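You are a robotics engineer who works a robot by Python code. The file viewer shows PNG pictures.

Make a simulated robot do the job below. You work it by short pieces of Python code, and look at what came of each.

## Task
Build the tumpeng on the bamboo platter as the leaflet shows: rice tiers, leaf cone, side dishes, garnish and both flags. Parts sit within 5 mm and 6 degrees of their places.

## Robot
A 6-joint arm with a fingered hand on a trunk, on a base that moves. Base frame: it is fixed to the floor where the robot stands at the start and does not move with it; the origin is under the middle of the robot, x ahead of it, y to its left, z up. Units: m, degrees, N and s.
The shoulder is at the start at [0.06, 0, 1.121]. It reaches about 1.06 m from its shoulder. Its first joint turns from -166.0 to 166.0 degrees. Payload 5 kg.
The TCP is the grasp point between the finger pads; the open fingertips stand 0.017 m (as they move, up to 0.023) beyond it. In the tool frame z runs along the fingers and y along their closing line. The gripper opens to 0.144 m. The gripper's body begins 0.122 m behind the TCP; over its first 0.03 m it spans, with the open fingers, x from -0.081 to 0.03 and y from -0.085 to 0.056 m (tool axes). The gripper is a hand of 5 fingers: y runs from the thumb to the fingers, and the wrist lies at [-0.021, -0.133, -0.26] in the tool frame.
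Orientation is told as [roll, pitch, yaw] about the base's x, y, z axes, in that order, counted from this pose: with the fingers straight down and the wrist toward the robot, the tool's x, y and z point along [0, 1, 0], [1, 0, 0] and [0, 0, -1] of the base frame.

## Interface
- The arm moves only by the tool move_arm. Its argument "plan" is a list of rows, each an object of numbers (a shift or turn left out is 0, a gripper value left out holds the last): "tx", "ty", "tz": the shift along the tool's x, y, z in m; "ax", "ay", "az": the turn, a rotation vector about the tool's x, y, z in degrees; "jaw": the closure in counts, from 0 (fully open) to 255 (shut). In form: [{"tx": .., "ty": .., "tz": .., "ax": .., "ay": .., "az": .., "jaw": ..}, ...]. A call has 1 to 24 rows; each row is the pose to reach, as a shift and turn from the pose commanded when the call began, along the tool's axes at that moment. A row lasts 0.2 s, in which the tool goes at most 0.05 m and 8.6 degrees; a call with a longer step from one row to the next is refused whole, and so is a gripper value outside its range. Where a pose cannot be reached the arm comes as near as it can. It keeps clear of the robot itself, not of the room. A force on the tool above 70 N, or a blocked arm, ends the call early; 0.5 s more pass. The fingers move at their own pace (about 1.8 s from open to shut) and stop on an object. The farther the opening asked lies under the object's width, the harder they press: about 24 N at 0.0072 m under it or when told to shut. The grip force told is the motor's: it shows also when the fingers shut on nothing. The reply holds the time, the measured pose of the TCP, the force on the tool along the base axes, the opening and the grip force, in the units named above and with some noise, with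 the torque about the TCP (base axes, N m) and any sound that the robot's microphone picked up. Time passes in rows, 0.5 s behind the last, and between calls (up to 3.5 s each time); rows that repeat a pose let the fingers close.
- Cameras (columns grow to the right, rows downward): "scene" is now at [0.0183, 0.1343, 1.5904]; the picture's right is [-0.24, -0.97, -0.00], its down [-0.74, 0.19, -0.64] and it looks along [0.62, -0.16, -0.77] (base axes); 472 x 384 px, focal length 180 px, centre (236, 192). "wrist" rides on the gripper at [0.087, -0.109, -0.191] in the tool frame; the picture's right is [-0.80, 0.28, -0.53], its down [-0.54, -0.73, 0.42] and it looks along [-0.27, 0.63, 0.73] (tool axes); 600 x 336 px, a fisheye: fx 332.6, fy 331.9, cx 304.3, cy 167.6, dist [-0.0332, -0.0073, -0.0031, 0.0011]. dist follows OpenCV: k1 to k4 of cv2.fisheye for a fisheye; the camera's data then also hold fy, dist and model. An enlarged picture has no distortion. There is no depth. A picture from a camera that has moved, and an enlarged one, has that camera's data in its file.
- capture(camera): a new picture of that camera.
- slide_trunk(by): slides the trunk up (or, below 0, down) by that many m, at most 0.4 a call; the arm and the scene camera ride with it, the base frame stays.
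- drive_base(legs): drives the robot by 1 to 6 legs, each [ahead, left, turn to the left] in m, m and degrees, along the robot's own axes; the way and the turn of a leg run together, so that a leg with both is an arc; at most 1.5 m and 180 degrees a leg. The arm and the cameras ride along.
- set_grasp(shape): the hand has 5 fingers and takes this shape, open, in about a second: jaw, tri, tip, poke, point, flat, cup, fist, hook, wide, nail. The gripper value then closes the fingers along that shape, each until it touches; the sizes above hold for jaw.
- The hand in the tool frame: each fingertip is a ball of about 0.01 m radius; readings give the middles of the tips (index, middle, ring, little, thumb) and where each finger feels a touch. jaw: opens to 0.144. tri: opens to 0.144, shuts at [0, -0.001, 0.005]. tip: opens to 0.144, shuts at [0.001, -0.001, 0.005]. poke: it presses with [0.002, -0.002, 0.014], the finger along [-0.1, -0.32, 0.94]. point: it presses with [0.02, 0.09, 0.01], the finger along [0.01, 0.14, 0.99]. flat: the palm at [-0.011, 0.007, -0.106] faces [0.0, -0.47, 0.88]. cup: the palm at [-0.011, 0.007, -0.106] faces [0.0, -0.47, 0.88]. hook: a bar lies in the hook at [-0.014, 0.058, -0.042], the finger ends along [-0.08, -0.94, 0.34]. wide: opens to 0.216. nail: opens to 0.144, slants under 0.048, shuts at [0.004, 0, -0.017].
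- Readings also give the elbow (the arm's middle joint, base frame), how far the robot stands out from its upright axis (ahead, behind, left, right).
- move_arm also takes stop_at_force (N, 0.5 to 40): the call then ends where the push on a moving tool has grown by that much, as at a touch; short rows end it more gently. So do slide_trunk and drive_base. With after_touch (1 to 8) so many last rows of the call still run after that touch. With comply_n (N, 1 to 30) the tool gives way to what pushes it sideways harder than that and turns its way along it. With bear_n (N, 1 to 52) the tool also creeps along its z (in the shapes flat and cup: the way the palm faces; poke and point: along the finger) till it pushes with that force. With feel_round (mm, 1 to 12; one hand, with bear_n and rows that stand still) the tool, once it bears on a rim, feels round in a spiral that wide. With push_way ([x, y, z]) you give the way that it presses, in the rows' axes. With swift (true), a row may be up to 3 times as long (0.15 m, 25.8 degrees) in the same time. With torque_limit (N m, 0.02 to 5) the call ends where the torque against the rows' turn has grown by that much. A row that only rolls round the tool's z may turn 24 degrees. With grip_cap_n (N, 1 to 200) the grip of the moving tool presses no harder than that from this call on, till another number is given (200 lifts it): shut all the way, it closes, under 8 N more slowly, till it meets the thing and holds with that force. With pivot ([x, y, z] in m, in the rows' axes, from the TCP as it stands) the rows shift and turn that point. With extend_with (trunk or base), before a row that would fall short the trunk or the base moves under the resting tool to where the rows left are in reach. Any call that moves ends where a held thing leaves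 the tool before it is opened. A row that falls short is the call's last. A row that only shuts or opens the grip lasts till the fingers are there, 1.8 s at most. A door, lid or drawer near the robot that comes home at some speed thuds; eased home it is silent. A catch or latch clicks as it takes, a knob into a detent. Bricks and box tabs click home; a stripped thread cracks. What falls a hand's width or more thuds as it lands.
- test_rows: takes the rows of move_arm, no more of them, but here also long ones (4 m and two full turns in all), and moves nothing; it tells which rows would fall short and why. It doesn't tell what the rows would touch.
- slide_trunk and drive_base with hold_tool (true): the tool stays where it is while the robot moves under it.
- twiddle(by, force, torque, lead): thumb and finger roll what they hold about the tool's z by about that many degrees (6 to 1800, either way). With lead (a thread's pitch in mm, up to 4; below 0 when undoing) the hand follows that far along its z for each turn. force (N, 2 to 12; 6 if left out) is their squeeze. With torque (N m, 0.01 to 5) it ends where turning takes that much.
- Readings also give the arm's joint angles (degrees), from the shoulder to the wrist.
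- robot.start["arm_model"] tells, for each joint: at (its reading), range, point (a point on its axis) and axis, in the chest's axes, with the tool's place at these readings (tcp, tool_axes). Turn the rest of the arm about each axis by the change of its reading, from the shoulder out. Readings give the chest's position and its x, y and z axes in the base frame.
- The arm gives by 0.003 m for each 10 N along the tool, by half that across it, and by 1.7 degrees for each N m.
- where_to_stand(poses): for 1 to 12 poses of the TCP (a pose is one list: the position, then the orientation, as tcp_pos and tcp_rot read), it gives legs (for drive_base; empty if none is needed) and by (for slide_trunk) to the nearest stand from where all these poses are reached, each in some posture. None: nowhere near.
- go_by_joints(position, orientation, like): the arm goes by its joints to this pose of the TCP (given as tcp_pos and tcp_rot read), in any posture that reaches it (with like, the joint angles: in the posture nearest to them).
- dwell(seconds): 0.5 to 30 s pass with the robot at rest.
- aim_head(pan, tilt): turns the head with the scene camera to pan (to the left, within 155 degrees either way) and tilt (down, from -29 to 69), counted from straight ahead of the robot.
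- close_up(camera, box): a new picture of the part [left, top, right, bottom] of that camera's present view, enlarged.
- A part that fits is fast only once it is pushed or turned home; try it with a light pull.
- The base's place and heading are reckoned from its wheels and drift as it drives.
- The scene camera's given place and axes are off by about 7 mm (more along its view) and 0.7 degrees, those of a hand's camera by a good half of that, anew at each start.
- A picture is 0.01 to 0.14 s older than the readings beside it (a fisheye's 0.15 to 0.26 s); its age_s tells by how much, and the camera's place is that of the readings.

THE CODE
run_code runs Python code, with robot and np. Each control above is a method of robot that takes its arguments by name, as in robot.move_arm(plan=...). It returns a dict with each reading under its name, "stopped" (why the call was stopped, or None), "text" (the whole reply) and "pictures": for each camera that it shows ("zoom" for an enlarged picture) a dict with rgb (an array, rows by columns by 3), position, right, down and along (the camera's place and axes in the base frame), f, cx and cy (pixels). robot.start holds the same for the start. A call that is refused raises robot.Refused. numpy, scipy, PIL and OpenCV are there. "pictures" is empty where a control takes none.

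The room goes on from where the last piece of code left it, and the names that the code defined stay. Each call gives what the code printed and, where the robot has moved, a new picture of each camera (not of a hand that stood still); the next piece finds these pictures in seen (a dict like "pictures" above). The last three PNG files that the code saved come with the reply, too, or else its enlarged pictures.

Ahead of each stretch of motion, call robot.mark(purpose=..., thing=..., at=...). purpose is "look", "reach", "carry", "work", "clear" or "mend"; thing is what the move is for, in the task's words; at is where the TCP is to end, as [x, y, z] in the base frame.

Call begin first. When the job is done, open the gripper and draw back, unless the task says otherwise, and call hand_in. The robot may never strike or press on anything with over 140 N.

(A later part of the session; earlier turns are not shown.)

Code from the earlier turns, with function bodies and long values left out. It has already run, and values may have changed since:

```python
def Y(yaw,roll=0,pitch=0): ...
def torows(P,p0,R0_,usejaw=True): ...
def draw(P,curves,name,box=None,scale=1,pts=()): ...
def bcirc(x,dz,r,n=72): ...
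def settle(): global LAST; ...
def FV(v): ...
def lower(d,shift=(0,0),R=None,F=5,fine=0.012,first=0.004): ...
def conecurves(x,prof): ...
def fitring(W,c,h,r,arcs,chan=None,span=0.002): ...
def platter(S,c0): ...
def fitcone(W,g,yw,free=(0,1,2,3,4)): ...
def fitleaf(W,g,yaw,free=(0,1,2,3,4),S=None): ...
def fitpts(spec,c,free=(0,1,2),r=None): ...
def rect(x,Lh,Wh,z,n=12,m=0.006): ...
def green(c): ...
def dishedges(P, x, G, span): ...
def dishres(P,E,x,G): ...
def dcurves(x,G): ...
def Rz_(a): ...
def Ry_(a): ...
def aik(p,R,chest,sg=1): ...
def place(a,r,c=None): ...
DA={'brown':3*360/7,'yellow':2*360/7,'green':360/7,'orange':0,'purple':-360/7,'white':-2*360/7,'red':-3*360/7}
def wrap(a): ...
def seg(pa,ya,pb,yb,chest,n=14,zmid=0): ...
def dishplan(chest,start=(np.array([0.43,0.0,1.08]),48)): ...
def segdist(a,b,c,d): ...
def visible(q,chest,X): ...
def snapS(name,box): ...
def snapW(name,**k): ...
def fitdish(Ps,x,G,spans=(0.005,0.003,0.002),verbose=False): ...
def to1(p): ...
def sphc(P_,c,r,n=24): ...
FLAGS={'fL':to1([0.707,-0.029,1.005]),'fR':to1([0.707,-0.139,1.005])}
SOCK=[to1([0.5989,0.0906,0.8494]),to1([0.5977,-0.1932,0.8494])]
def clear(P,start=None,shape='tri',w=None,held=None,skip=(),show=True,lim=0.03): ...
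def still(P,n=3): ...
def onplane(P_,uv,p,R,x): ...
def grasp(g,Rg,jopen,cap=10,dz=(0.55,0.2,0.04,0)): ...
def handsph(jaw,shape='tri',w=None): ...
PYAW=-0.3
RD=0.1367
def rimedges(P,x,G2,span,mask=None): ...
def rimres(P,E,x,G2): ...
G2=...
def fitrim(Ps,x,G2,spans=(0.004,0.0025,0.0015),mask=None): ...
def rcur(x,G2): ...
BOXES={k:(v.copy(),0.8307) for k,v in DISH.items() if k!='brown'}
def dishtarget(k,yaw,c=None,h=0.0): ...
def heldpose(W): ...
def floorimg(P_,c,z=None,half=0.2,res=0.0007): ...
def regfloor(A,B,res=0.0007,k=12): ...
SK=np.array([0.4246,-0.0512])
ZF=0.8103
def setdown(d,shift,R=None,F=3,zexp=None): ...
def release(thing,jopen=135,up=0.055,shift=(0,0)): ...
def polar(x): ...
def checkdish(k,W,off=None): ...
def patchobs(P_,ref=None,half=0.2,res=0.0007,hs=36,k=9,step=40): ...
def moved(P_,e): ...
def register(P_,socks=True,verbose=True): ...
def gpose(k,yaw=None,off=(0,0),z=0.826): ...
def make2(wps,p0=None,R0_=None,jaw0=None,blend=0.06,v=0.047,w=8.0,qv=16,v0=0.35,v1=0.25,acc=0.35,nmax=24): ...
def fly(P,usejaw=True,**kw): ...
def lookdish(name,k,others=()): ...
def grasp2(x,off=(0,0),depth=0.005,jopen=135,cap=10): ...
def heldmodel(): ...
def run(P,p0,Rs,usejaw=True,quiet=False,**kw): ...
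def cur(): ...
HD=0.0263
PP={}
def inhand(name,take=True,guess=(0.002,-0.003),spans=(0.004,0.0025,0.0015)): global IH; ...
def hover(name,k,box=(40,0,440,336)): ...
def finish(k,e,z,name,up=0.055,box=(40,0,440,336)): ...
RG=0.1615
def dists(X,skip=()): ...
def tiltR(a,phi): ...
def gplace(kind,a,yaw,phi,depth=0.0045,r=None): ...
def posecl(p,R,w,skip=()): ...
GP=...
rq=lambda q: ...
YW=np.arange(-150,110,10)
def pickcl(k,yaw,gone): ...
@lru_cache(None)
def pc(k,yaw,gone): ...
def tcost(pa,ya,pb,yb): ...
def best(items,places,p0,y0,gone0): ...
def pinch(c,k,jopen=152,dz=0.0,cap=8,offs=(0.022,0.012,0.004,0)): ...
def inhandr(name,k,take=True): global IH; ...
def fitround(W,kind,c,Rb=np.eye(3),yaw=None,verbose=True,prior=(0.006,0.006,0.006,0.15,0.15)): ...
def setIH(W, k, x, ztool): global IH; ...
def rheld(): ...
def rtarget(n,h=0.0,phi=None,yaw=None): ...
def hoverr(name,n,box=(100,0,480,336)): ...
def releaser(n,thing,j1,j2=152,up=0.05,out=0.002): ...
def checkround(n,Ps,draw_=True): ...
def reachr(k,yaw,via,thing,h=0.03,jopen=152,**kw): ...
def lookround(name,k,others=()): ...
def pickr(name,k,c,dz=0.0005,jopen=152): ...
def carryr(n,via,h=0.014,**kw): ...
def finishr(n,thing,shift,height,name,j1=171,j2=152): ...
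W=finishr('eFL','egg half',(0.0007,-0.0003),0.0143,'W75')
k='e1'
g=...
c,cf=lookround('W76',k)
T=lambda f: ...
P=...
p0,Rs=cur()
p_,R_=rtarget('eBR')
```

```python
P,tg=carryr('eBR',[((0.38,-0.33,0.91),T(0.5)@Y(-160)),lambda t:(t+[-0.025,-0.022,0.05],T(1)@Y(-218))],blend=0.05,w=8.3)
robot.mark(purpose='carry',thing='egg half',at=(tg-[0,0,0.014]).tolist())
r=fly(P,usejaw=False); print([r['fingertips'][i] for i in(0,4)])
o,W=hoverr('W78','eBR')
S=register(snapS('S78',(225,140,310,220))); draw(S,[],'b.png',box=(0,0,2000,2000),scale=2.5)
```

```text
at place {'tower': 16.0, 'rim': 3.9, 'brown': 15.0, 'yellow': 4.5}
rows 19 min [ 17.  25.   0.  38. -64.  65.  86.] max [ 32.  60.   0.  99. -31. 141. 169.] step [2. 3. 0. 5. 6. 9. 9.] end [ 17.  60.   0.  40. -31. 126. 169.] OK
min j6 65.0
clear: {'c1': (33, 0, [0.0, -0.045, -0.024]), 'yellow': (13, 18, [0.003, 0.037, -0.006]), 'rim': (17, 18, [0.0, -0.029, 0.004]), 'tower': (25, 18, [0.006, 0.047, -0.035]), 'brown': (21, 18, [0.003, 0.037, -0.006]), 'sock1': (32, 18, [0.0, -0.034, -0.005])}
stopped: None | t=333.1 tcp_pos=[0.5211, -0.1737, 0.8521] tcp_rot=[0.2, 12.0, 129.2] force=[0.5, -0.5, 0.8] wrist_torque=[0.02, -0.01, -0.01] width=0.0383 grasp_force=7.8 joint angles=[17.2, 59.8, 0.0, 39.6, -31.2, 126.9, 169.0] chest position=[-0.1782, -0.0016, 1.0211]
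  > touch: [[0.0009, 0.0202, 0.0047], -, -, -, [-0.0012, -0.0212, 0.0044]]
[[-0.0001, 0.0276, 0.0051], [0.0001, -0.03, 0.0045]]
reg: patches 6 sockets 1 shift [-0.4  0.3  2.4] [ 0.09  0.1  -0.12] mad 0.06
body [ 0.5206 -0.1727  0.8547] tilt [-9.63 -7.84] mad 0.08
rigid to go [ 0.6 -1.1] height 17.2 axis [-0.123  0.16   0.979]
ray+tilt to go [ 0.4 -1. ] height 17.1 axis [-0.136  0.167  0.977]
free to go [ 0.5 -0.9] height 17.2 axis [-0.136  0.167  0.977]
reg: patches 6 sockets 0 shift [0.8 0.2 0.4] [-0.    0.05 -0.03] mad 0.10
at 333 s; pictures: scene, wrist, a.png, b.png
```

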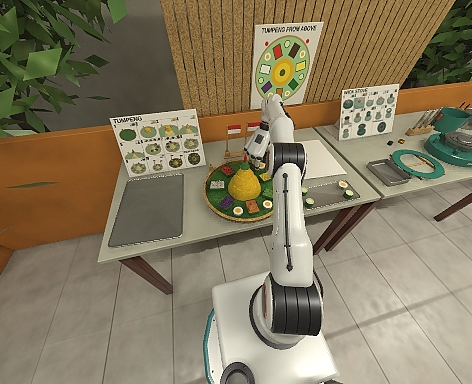

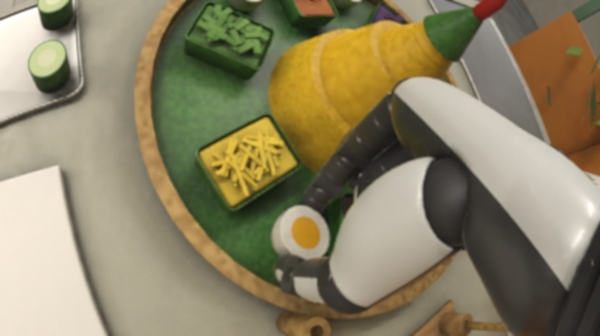

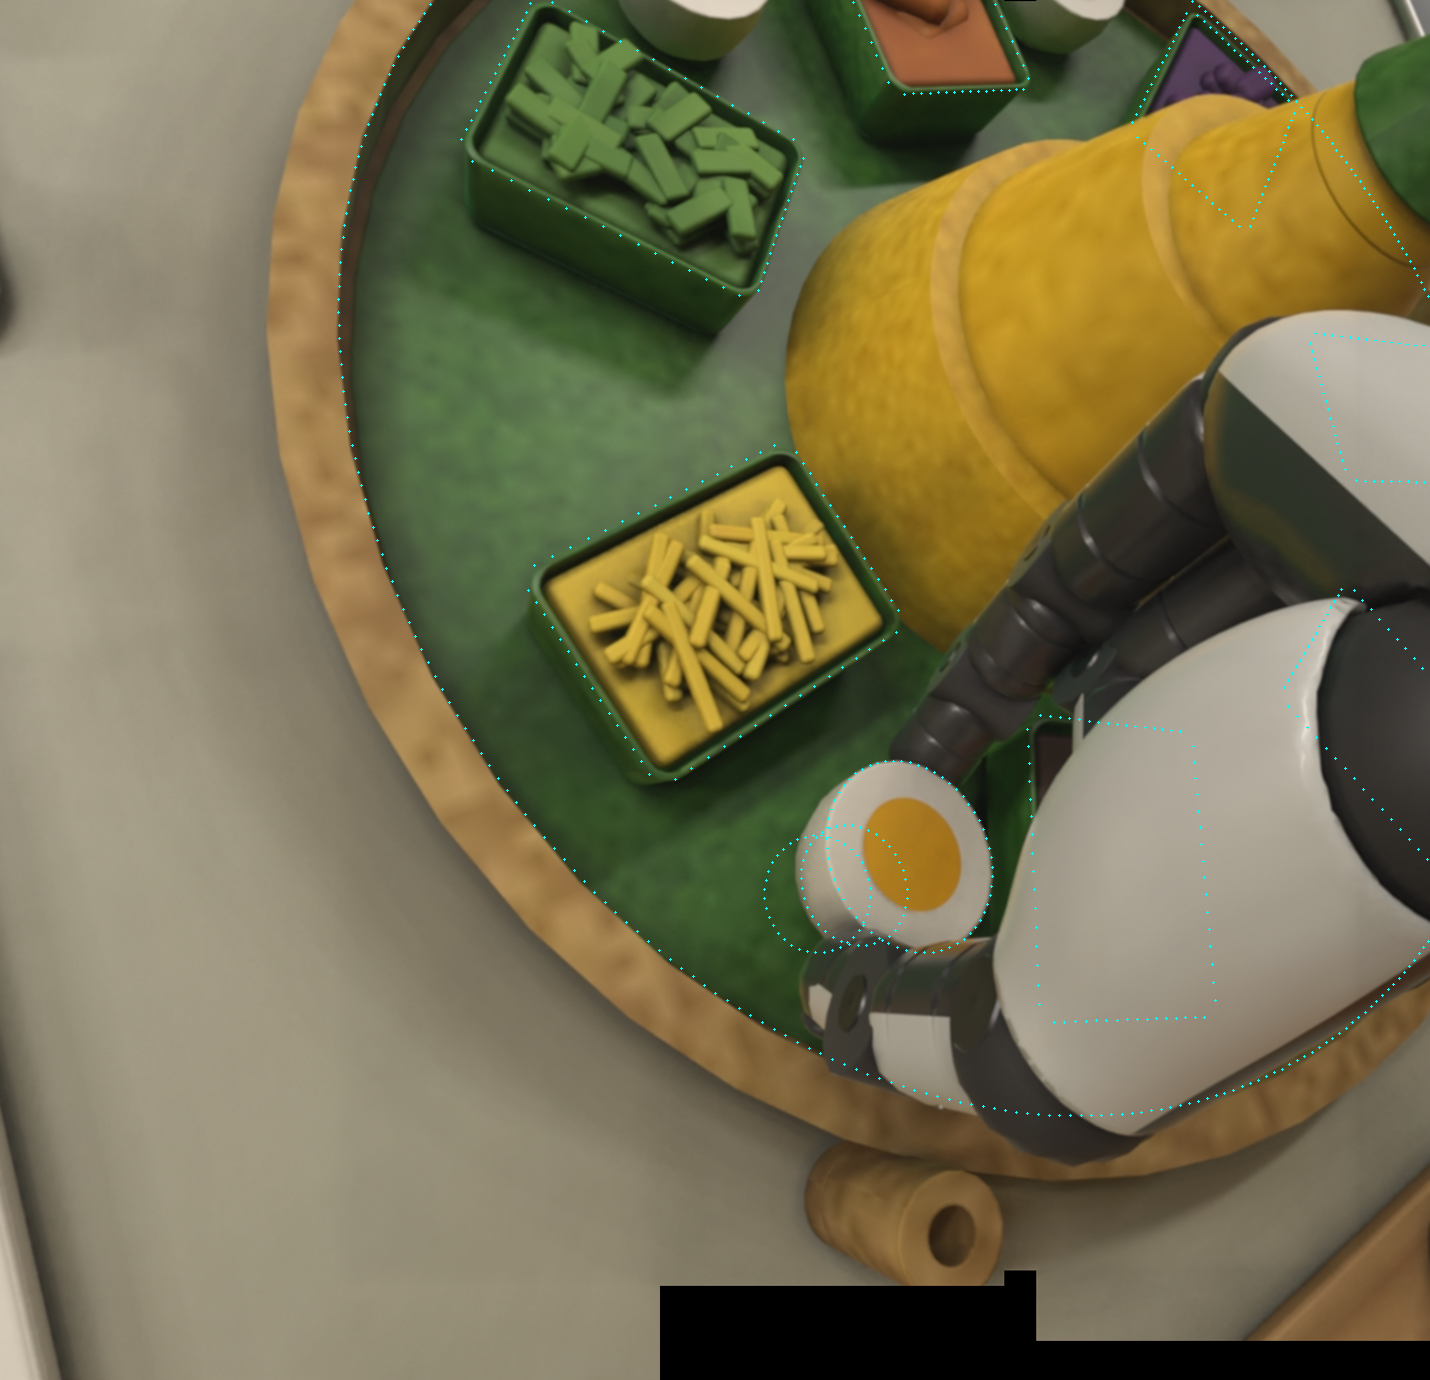

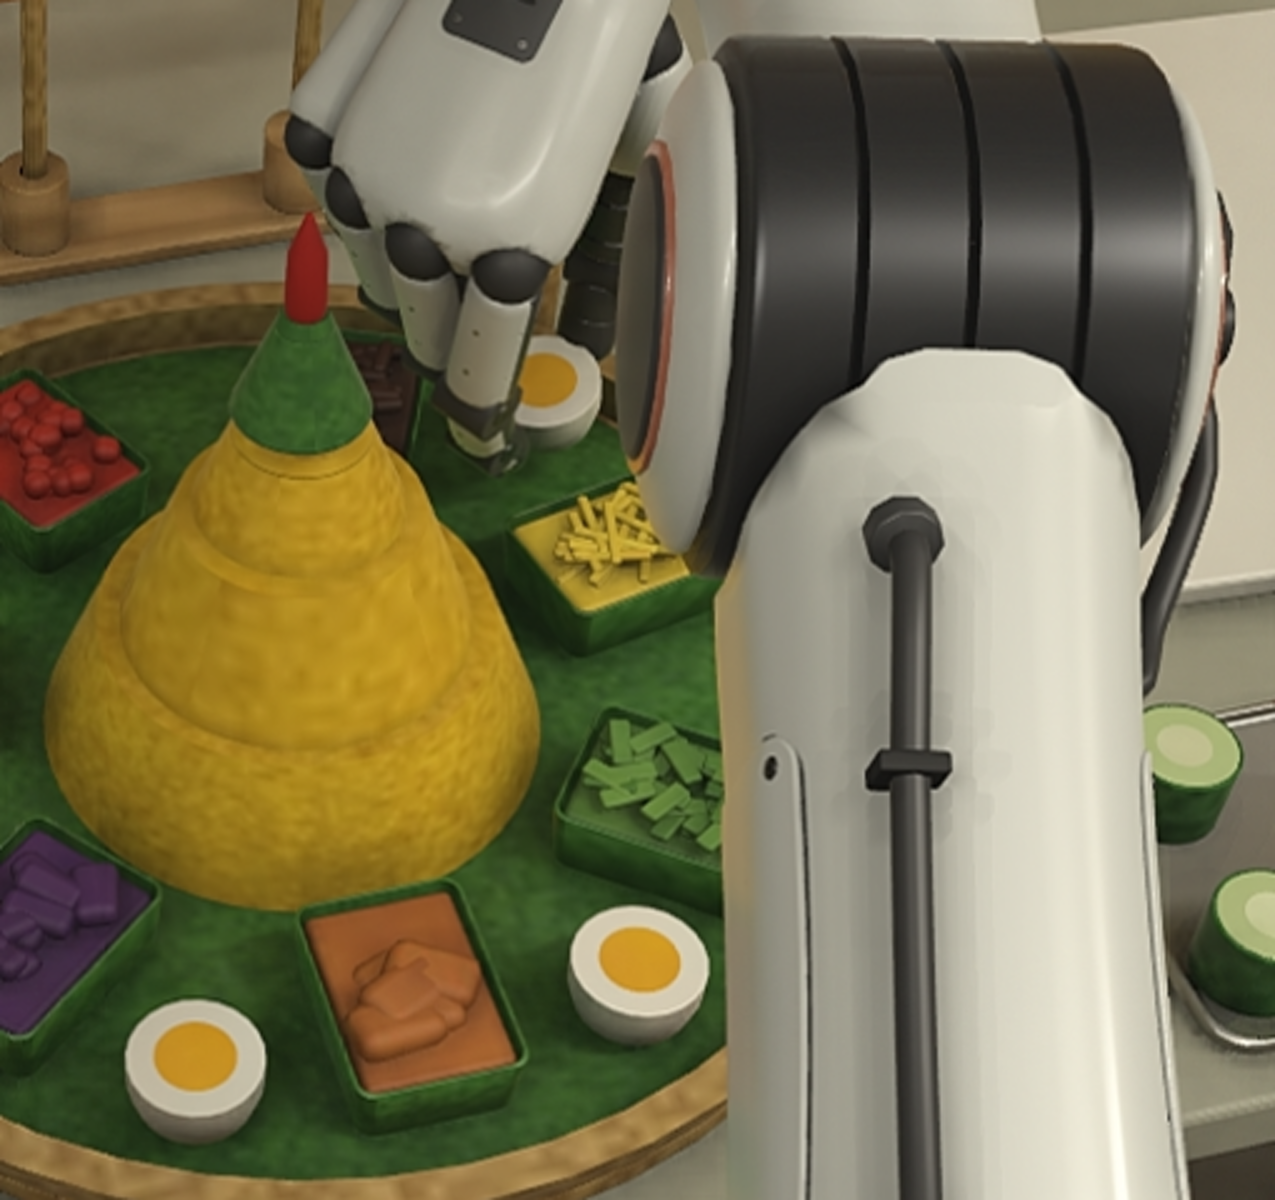

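```python
W=finishr('eBR','egg half',(0.0004,-0.001),0.0171,'W79'); checkdish('yellow',W,off=np.zeros(2))
k='e4'; P,g=reachr(k,-122,[((0.505,-0.205,0.91),T(0.9)@Y(-218)),((0.40,-0.38,0.925),T(0.4)@Y(-160)),((0.32,-0.51,0.915),Y(-128))],'egg half',w=8.3)
```

```text
rows 7 min [ 17.  60.   0.  40. -31. 123. 169.] max [ 17.  61.   0.  41. -29. 127. 171.] step [0. 0. 0. 0. 0. 1. 0.] end [ 17.  61.   0.  41. -29. 123. 171.] OK
stopped: stopped in row 7: the force on the tool changed by as much as was asked; the commanded pose now lies on the row's line, as far along as the tool got | t=334.9 tcp_pos=[0.5224, -0.1733, 0.8366] tcp_rot=[0.1, 12.0, 129.2] force=[0.4, 0.3, 1.2] wrist_torque=[0.05, 0.01, -0.01] width=0.0387 grasp_force=8.5 joint angles=[17.1, 61.0, 0.0, 39.8, -30.0, 124.8, 169.9] chest position=[-0.1783, -0.0016, 1.021]
  > touch: [[0.001, 0.0199, 0.0047], -, -, -, [0.0, -0.0215, 0.0042]]
[[-0.0001, 0.0276, 0.0051], [-0.0002, -0.0315, 0.0029]]
stopped: None | t=337.5 tcp_pos=[0.5245, -0.1773, 0.8839] tcp_rot=[0.1, 12.0, 129.2] force=[-0.2, 0.6, 0.5] wrist_torque=[-0.02, -0.01, 0.01] width=0.0589 grasp_force=0.1 joint angles=[17.4, 61.6, 0.0, 31.6, -37.9, 137.3, 163.3] chest position=[-0.1782, -0.0016, 1.0211]
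reg: patches 7 sockets 1 shift [-0.8  0.   2.6] [ 0.05  0.11 -0.08] mad 0.06
eBR wrist error [0.9 2.5] r 0.0124 m 0.04
yellow error mm/deg [-0.5  1.8 -0.5] [14 14 14 14] 0.07
rows 18 min [ 17.  36.   0.  26. -76.  74.  78.] max [ 41.  64.   0.  80. -38. 164. 163.] step [ 3.  3.  0.  5. 11.  9. 15.] end [ 41.  38.   0.  80. -62.  74.  80.] BAD
clear: {'tower': (38, 0, [0.004, 0.051, -0.012]), 'brown': (38, 0, [0.002, 0.039, 0.005]), 'yellow': (30, 0, [0.002, 0.039, 0.005]), 'eBR': (31, 0, [0.002, 0.039, 0.005]), 'e4': (21, 17, [0.0, -0.039, 0.004]), 'c3': (33, 17, [0.002, 0.039, 0.005])}
min j6 74.0
at 338 s; pictures: scene, wrist, a.png
```

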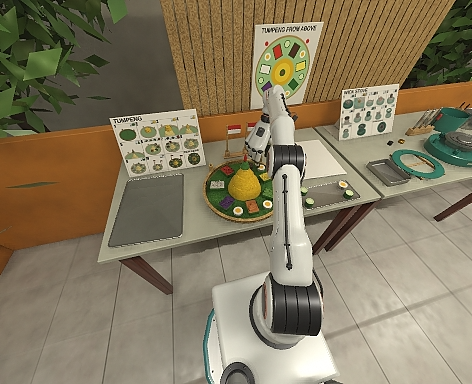

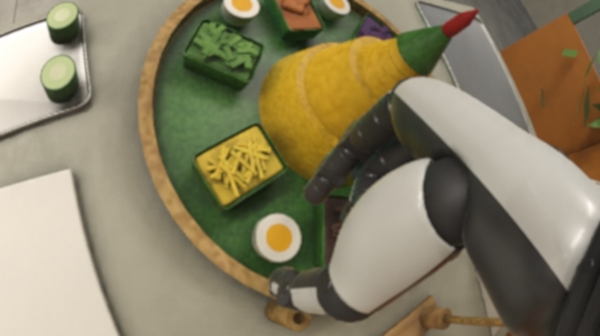

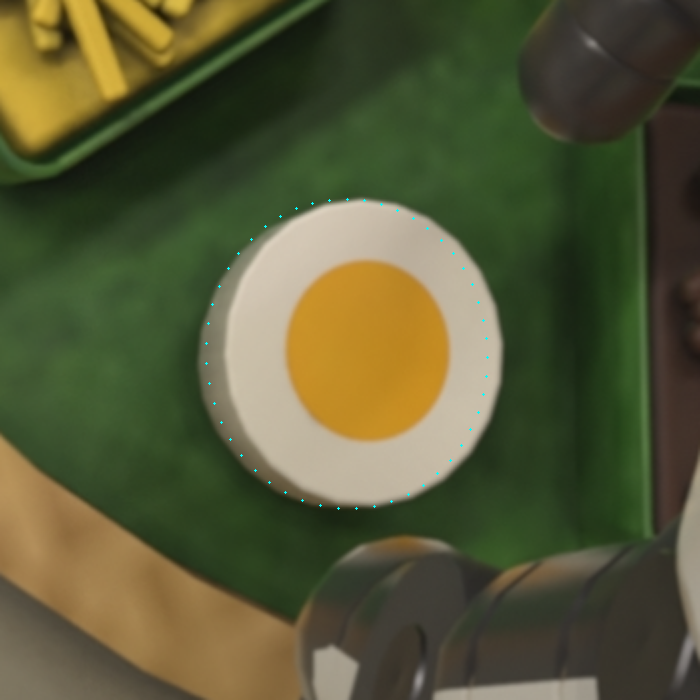

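```python
P,g=reachr(k,-122,[((0.485,-0.215,0.905),T(1)@Y(-218)),((0.385,-0.36,0.915),T(0.6)@Y(-165)),((0.32,-0.505,0.91),Y(-130))],'egg half',w=8.3)
```

```text
rows 17 min [ 17.  36.   0.  32. -66.  74.  78.] max [ 41.  62.   0.  80. -38. 141. 163.] step [ 3.  3.  0.  5.  6.  7. 10.] end [ 41.  38.   0.  80. -62.  74.  80.] OK
clear: {'tower': (38, 0, [0.004, 0.051, -0.012]), 'brown': (38, 0, [0.002, 0.039, 0.005]), 'yellow': (26, 1, [0.002, 0.039, 0.005]), 'eBR': (31, 0, [0.002, 0.039, 0.005]), 'e4': (21, 16, [0.0, -0.039, 0.004]), 'c3': (33, 16, [0.002, 0.039, 0.005])}
min j6 74.0
at 338 s; pictures: none, as the robot has not moved
```

```python
robot.mark(purpose='reach',thing='egg half',at=g.tolist())
r=fly(P); c,cf=lookround('W80',k)
```

```text
stopped: None | t=341.6 tcp_pos=[0.305, -0.5353, 0.8634] tcp_rot=[-0.1, 0.0, -122.3] force=[0.0, -0.4, 0.2] wrist_torque=[0.01, 0.03, -0.01] width=0.0589 grasp_force=0.0 joint angles=[40.6, 37.6, 0.0, 79.8, -62.5, 74.9, 80.2] chest position=[-0.1788, -0.0013, 1.0205]
body [ 0.3054 -0.5377  0.8294] tilt [ 0.33 -0.33] mad 0.09
e4 plane [-1.5 -1.2  0. ] r 0.01238 m 0.03 free [-1.4 -1.1  0.3] in tool [0.0016 0.002  0.0343] [0.0017 0.0018 0.034 ]
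at 342 s; pictures: scene, wrist, a.png
```

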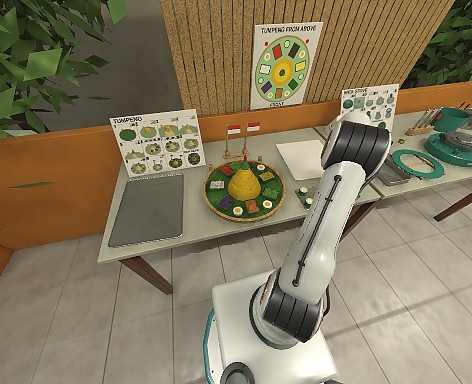

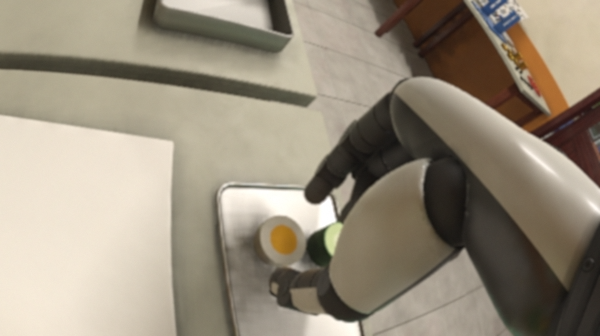

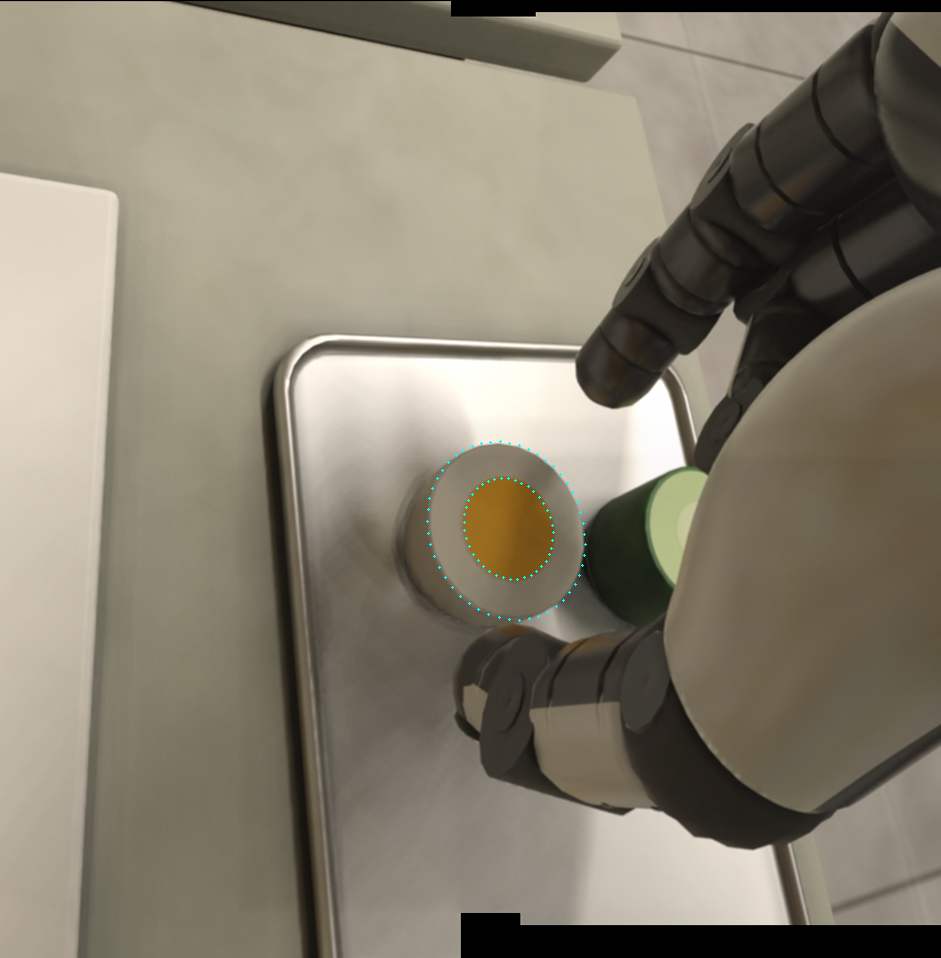

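```python
pickr('W81',k,(c+cf)/2,dz=0.0)
GP['eBL']=('e',-128.57,-134,12); T=lambda f:tiltR(-128.57,12*f)
for nm,via in(('front',[((0.29,-0.22,0.95),T(0.2)@Y(-122)),((0.295,0.03,0.965),T(0.4)@Y(-124)),((0.45,0.125,0.94),T(0.8)@Y(-130)),lambda t:(t+[0.002,0.008,0.06],T(1)@Y(-133))]),
              ('back',[((0.45,-0.27,0.95),T(0.3)@Y(-112)),((0.555,-0.09,0.965),T(0.7)@Y(-104)),((0.555,0.045,0.95),T(0.9)@Y(-118)),lambda t:(t+[0.006,0.004,0.06],T(1)@Y(-131))])):
    print(nm); PP[nm],tg=carryr('eBL',via,blend=0.06,v=0.047); clear(PP[nm][:-4],shape='tip',w=0.037,held=rheld(),lim=0.06)
```

```text
rows 6 min [ 41.  38.   0.  80. -63.  71.  80.] max [ 41.  40.   0.  81. -62.  75.  84.] step [0. 1. 0. 1. 0. 2. 1.] end [ 41.  40.   0.  81. -63.  71.  84.] OK
clear: {}
stopped: None | t=344.6 tcp_pos=[0.3067, -0.5363, 0.8277] tcp_rot=[-0.1, 0.0, -122.3] force=[0.6, 0.0, -0.7] wrist_torque=[0.01, -0.06, 0.03] width=0.0374 grasp_force=8.4 joint angles=[40.7, 40.2, 0.0, 80.6, -62.7, 71.7, 83.8] chest position=[-0.1788, -0.0013, 1.0205]
  > touch: [[0.0005, 0.0205, 0.005], -, -, -, [-0.0004, -0.0224, 0.0035]]
[[-0.0011, 0.0269, 0.0056], [-0.0127, -0.0051, -0.078], [0.0004, -0.0305, 0.0042]]
body [ 0.3083 -0.5365  0.8308] tilt [ 0.56 -0.62] mad 0.11
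plane [ 0.0006  0.0003 -0.0014] r 0.01246 free [ 0.0014 -0.0007 -0.0031]
in tool [ 0.001  -0.0002 -0.0023]
front
at place {'tower': 16.4, 'rim': 1.2, 'sock0': 23.2, 'white': 7.0, 'red': 10.0}
rows 23 min [-18.   5.   0.  56. -63.  72.  80.] max [ 41.  49.   0. 111. -51. 123. 109.] step [ 6.  8.  0. 10.  3.  4.  3.] end [-11.  49.   0.  59. -51. 114. 109.] OK
min j6 72.0
clear: {'c3': (18, 0, [-0.014, 0.01, 0.001]), 'white': (14, 22, [0.003, 0.037, -0.006]), 'rim': (15, 22, [0.0, -0.029, 0.004]), 'red': (16, 22, [0.004, 0.041, -0.012]), 'tower': (25, 22, [0.007, 0.05, -0.046]), 'sock0': (29, 22, [0.0, -0.034, -0.005])}
clear: {'c3': (18, 0, [-0.014, 0.01, 0.001]), 'white': (55, 18, [-0.003, 0.01, 0.019])}
back
at place {'tower': 16.4, 'rim': 1.2, 'sock0': 23.2, 'white': 7.0, 'red': 10.0}
rows 21 min [-12.  28.   0.  51. -63.  72.  78.] max [ 41.  49.   0.  83. -51. 124. 109.] step [4. 3. 0. 5. 4. 7. 8.] end [-11.  49.   0.  59. -51. 114. 109.] OK
min j6 72.0
clear: {'c3': (18, 0, [-0.014, 0.01, 0.001]), 'tower': (25, 20, [0.007, 0.05, -0.046]), 'white': (14, 20, [0.003, 0.037, -0.006]), 'red': (16, 20, [0.004, 0.041, -0.012]), 'rim': (15, 20, [0.0, -0.029, 0.004]), 'sock0': (29, 20, [0.0, -0.034, -0.005])}
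clear: {'c3': (18, 0, [-0.014, 0.01, 0.001]), 'tower': (38, 14, [-0.062, 0.032, -0.094])}
at 345 s; pictures: scene, wrist, a.png
```

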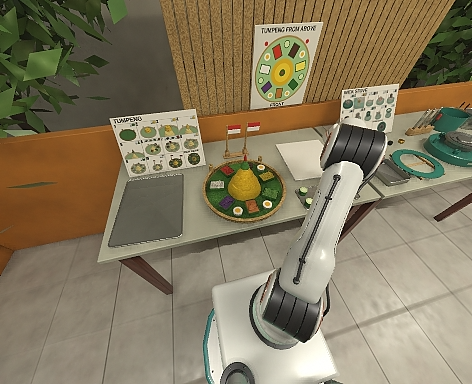

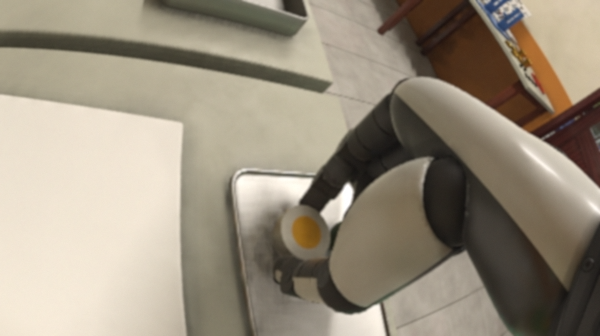

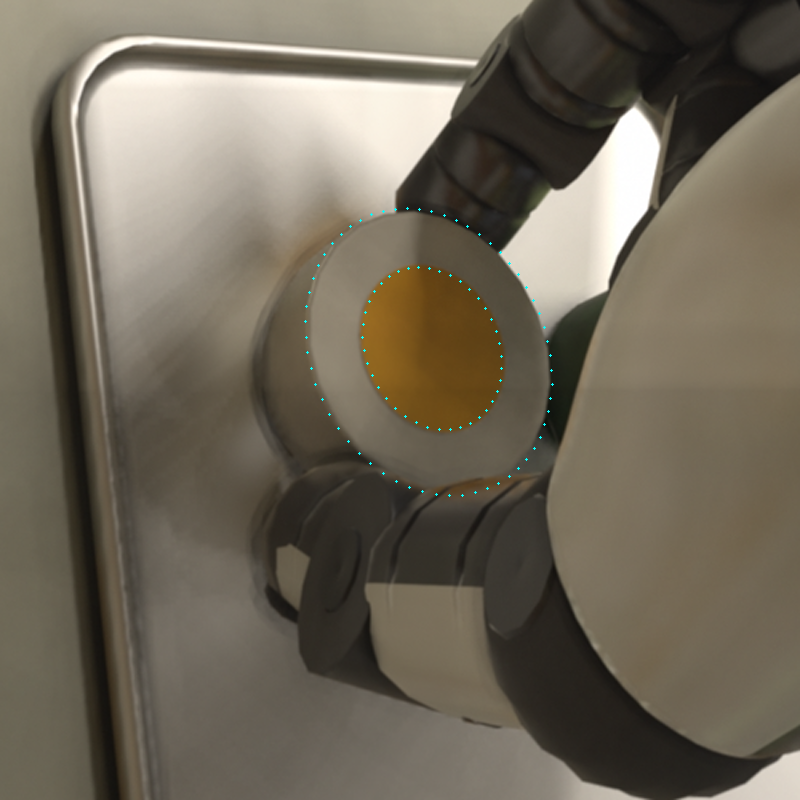

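```python
GP['eBL']=('e',-128.57,-133,13); T=lambda f:tiltR(-128.57,13*f)
P,tg=carryr('eBL',[((0.455,-0.27,0.955),T(0.3)@Y(-112)),((0.565,-0.09,0.975),T(0.6)@Y(-102)),((0.562,0.045,0.96),T(0.85)@Y(-116)),lambda t:(t+[0.006,0.004,0.06],T(1)@Y(-130))],blend=0.06,v=0.047); b=clear(P[:-4],shape='tip',w=0.037,held=rheld(),lim=0.06,skip=('c3',))
assert min(v[0] for v in b.values())>0.035
robot.mark(purpose='carry',thing='egg half',at=(tg-[0,0,0.014]).tolist())
r=fly(P,usejaw=False); print([r['fingertips'][i] for i in(0,4)])
o,W=hoverr('W82','eBL')
```

```text
at place {'tower': 15.1, 'rim': 2.1, 'sock0': 24.4, 'white': 7.5, 'red': 9.1}
rows 21 min [-12.  29.   0.  50. -64.  72.  76.] max [ 41.  48.   0.  83. -49. 123. 110.] step [4. 3. 0. 5. 5. 6. 9.] end [-11.  48.   0.  61. -49. 111. 110.] OK
min j6 72.0
clear: {'c3': (18, 0, [-0.014, 0.01, 0.001]), 'white': (14, 20, [0.003, 0.037, -0.006]), 'red': (15, 20, [0.004, 0.041, -0.012]), 'rim': (16, 20, [0.0, -0.029, 0.004]), 'tower': (24, 20, [0.007, 0.05, -0.046]), 'sock0': (30, 20, [0.0, -0.034, -0.005])}
clear: {'tower': (49, 14, [-0.061, 0.022, -0.072])}
stopped: None | t=350.2 tcp_pos=[0.5241, 0.0688, 0.8496] tcp_rot=[-1.1, 13.0, -133.2] force=[0.4, -0.1, -0.5] wrist_torque=[0.02, 0.01, 0.02] width=0.0374 grasp_force=8.2 joint angles=[-11.1, 48.1, 0.0, 60.4, -49.6, 112.0, 109.3] chest position=[-0.1782, 0.0005, 1.0213]
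  > touch: [[0.0004, 0.0208, 0.0065], -, -, -, [0.0006, -0.022, 0.0036]]
[[0.0002, 0.0279, 0.0066], [0.0004, -0.0305, 0.0042]]
reg: patches 5 sockets 1 shift [-1.4  1.3  0.4] [ 0.02  0.13 -0.14] mad 0.20
body [0.5232 0.0712 0.8538] tilt [10.82 -8.48] mad 0.07
rigid to go [-0.8 -1.6] height 15.9 axis [-0.137 -0.173  0.975]
ray+tilt to go [-0.9 -1.6] height 15.8 axis [-0.147 -0.187  0.971]
free to go [-1.1 -1.6] height 16.2 axis [-0.147 -0.187  0.971]
at 350 s; pictures: scene, wrist, a.png
```

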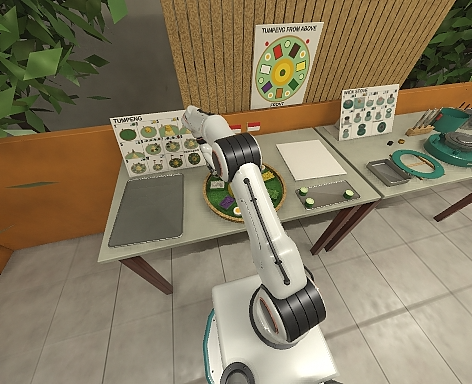

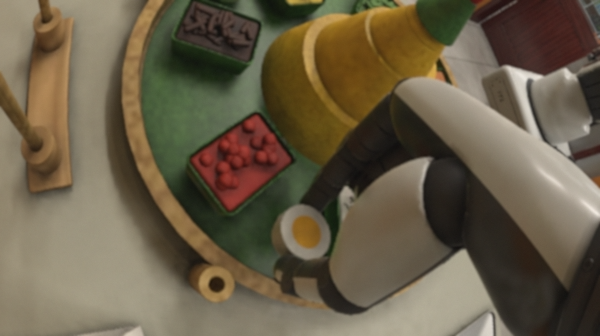

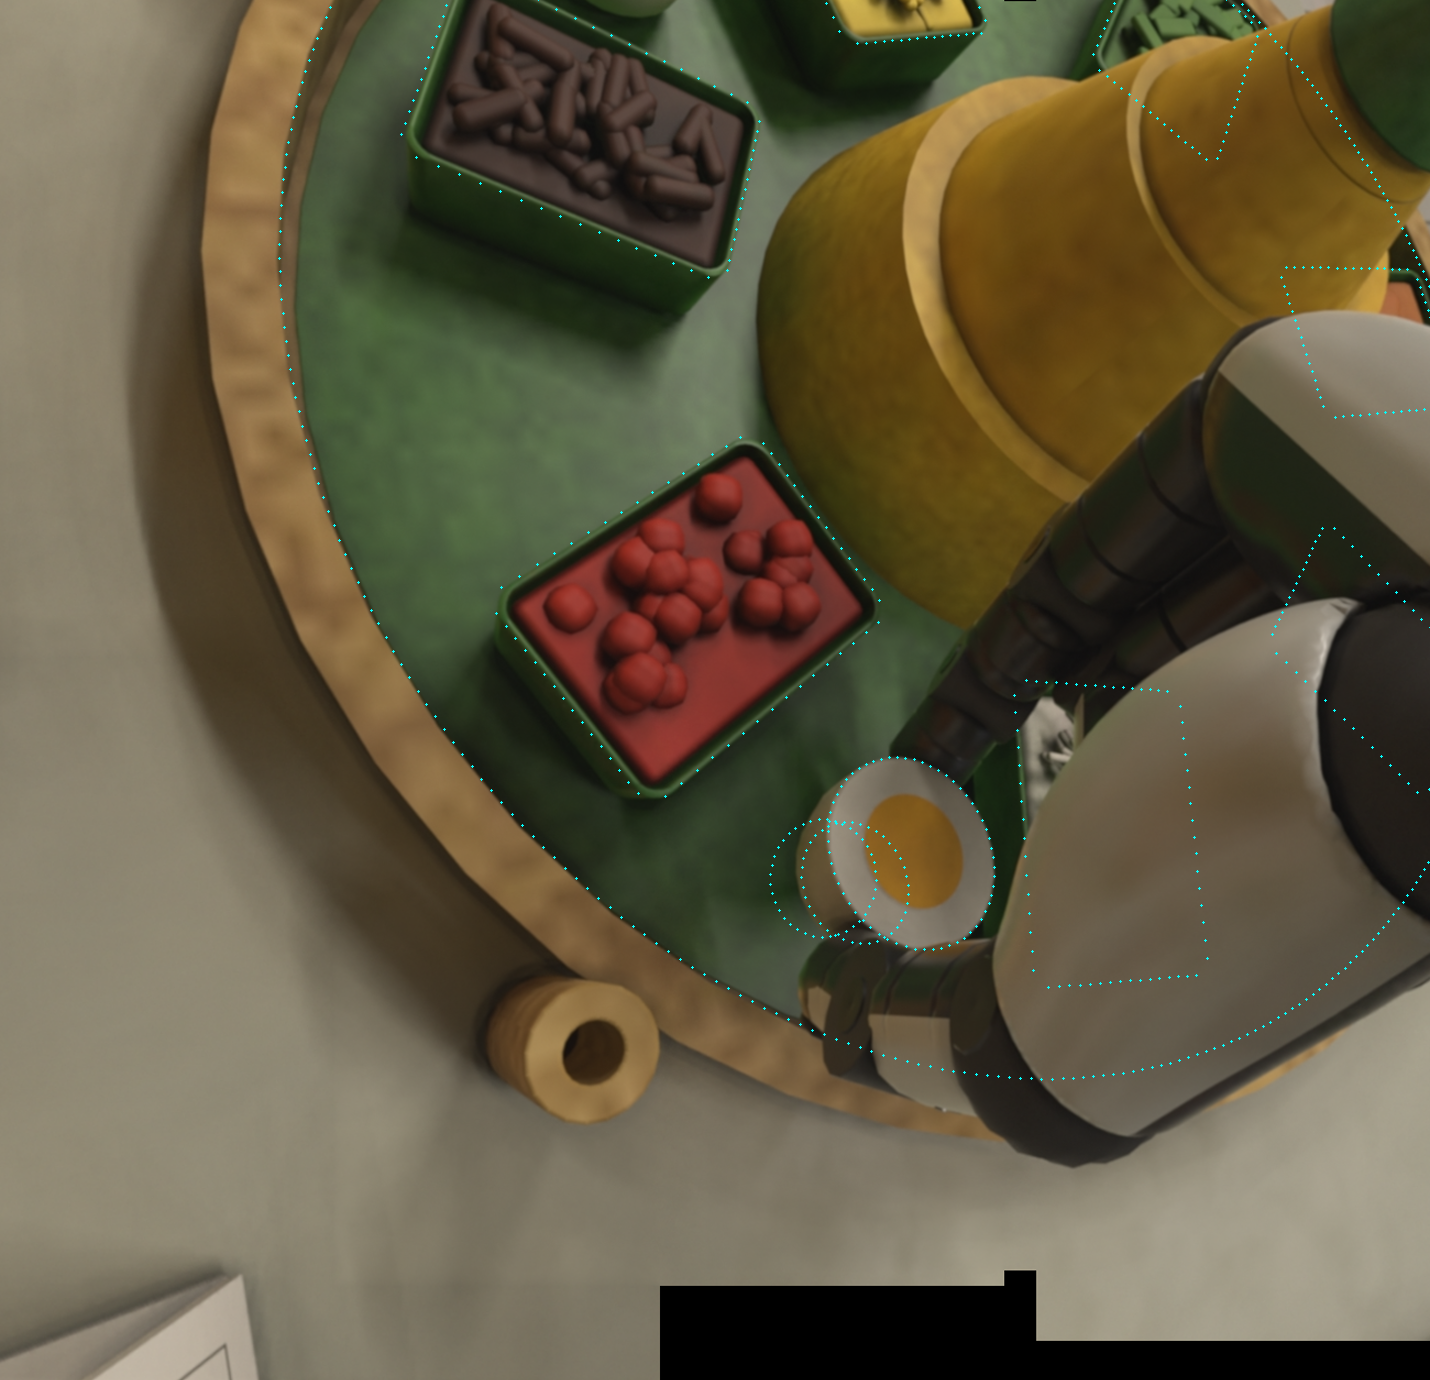

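```python
W=finishr('eBL','egg half',(0.0001,-0.002),0.0155,'W83'); checkdish('red',W,off=np.zeros(2)); checkdish('brown',W,off=np.zeros(2))
pc.cache_clear()
for kk in('c1','c2','c3'): print(kk,' '.join('%d:%d'%(y,pickcl(kk,y,())*1e3) for y in YW if pickcl(kk,y,())>-0.5))
for c_,h_,p_,y_ in best(('c1','c2','c3'),('cR','cL','cB'),cur()[0],-133,())[:6]: print(round(c_,1),round(tcost(p_,y_,FLAGS['fL'],0),1),h_)
```

```text
rows 7 min [-11.  48.   0.  60. -50. 108. 109.] max [-11.  49.   0.  62. -48. 112. 111.] step [0. 0. 0. 0. 0. 1. 0.] end [-11.  49.   0.  62. -48. 108. 111.] OK
stopped: stopped in row 6: the force on the tool changed by as much as was asked; the commanded pose now lies on the row's line, as far along as the tool got | t=352.0 tcp_pos=[0.5219, 0.0682, 0.8351] tcp_rot=[-1.1, 13.0, -133.2] force=[0.0, -0.2, 1.2] wrist_torque=[0.03, 0.0, -0.02] width=0.0372 grasp_force=8.6 joint angles=[-11.0, 48.5, 0.0, 61.6, -48.4, 109.6, 110.8] chest position=[-0.1783, 0.0005, 1.0213]
  > touch: [[0.0005, 0.0199, 0.0065], -, -, -, [0.0008, -0.022, 0.0034]]
[[-0.0001, 0.0271, 0.0054], [0.0004, -0.0305, 0.0042]]
stopped: None | t=354.7 tcp_pos=[0.5238, 0.0723, 0.885] tcp_rot=[-1.1, 13.1, -133.2] force=[-0.4, -0.3, 0.2] wrist_torque=[-0.04, -0.03, -0.01] width=0.0586 grasp_force=0.1 joint angles=[-11.3, 46.8, 0.0, 57.4, -52.9, 118.1, 105.2] chest position=[-0.1782, 0.0005, 1.0213]
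reg: patches 7 sockets 1 shift [-0.9  2.2  1.1] [ 0.05  0.09 -0.  ] mad 0.15
eBL wrist error [-2.2 -3.6] r 0.0124 m 0.05
red error mm/deg [-1.6 -0.3  0.8] [13 13  9  0] 0.01
brown error mm/deg [0.6 2.1 1.4] [14 10 14 14] 0.13
c1 -150:17 -140:24 -130:31 -120:31 -110:30 -100:31 -90:34 -80:37 -70:34 -60:27 -50:20 -20:3 -10:0 0:0 10:3 20:8 30:14 40:20 50:28 60:28 70:28 80:30
c2 -150:14 -140:20 -130:27 -120:34 -110:40 -100:46 -90:46 -80:40 -70:33 -60:25 -30:4 -20:0 -10:0 0:0 10:4 20:10 30:17 40:24 50:31 60:38 70:44
c3 -150:150 -140:144 -130:139 -120:136 -110:133 -100:130 -90:129 -80:131 -70:134 -60:138 -50:144 -40:152 -30:160 -20:169 -10:177 0:171 10:162 20:154 30:147 40:141 50:137 60:135
13.7 0.7 [('c2', -130, 28, 'cL'), ('c3', 10, 162, 'cR'), ('c1', 50, 30, 'cB')]
13.9 0.7 [('c1', -130, 32, 'cL'), ('c3', 10, 174, 'cR'), ('c2', 40, 54, 'cB')]
14.0 2.7 [('c2', -60, 25, 'cB'), ('c1', 50, 30, 'cR'), ('c3', 10, 261, 'cL')]
14.1 2.7 [('c1', -50, 21, 'cB'), ('c2', 40, 54, 'cR'), ('c3', 10, 261, 'cL')]
14.1 2.7 [('c3', 0, 171, 'cR'), ('c1', 50, 28, 'cB'), ('c2', -60, 83, 'cL')]
14.3 2.7 [('c3', 0, 171, 'cR'), ('c2', 40, 25, 'cB'), ('c1', -50, 56, 'cL')]
at 355 s; pictures: scene, wrist, a.png
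```

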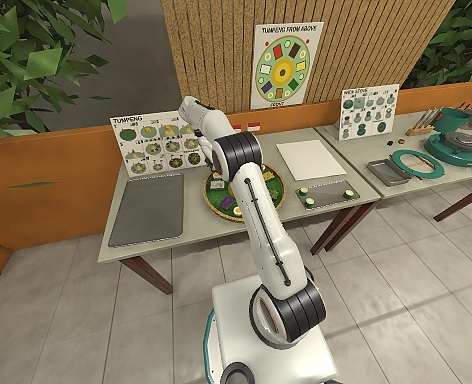

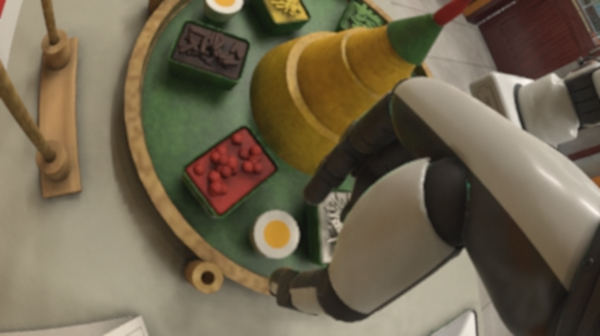

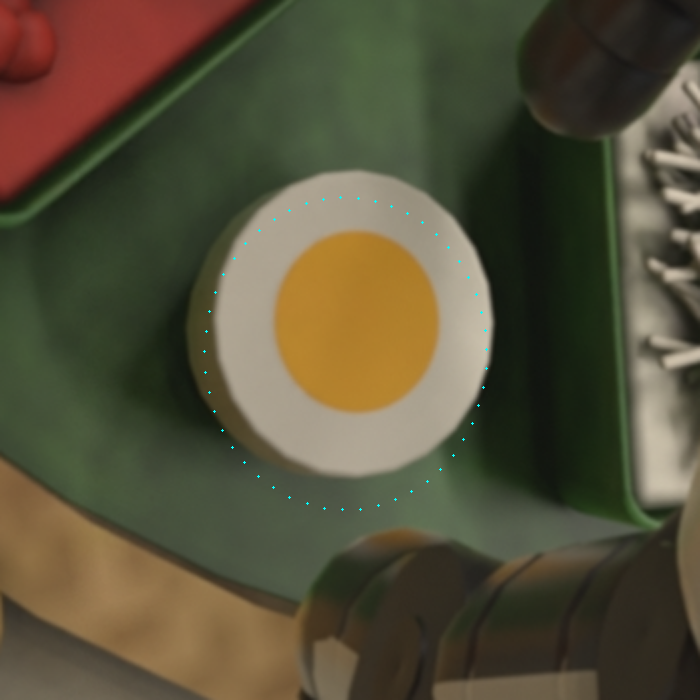

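```python
t=np.r_[place(DA['red']+PYAW,RD),DA['red']-90+PYAW]; old=t+[0.0015,0.0012,0.2]
x,n,m=fitrim([W],old,[*G2[:2],ZF+HD,G2[3]],spans=(0.002,0.0015)); print((x-t)*[1e3,1e3,1],n,m); BOXES['red']=(x,ZF+HD)
cv=[bcirc(np.r_[SK,0.8277,0,0],0,0.196,400),bcirc(np.r_[SK,0.8277,0,0],0,0.2085,400),bcirc(np.r_[place(-128.57+PYAW,RG),ZF+0.0247,0,0],0,0.0208,50)]+sum([rcur(v[0],[*G2[:2],ZF+HD]) for v in BOXES.values()],[])
draw(W,cv,'a.png',box=(50,200,1100,1350),scale=1.3,pts=SOCK)
S=register(snapS('S83',(190,140,310,235))); draw(S,cv,'b.png',box=(50,80,400,400),scale=3)
```

```text
[1.3464 1.1606 0.7327] [13 12  0 14] 0.01554391442161644
reg: patches 13 sockets 0 shift [-0.2 -0.2 -0.5] [ 0.   -0.03  0.01] mad 0.09
at 355 s; pictures: a.png, b.png
```

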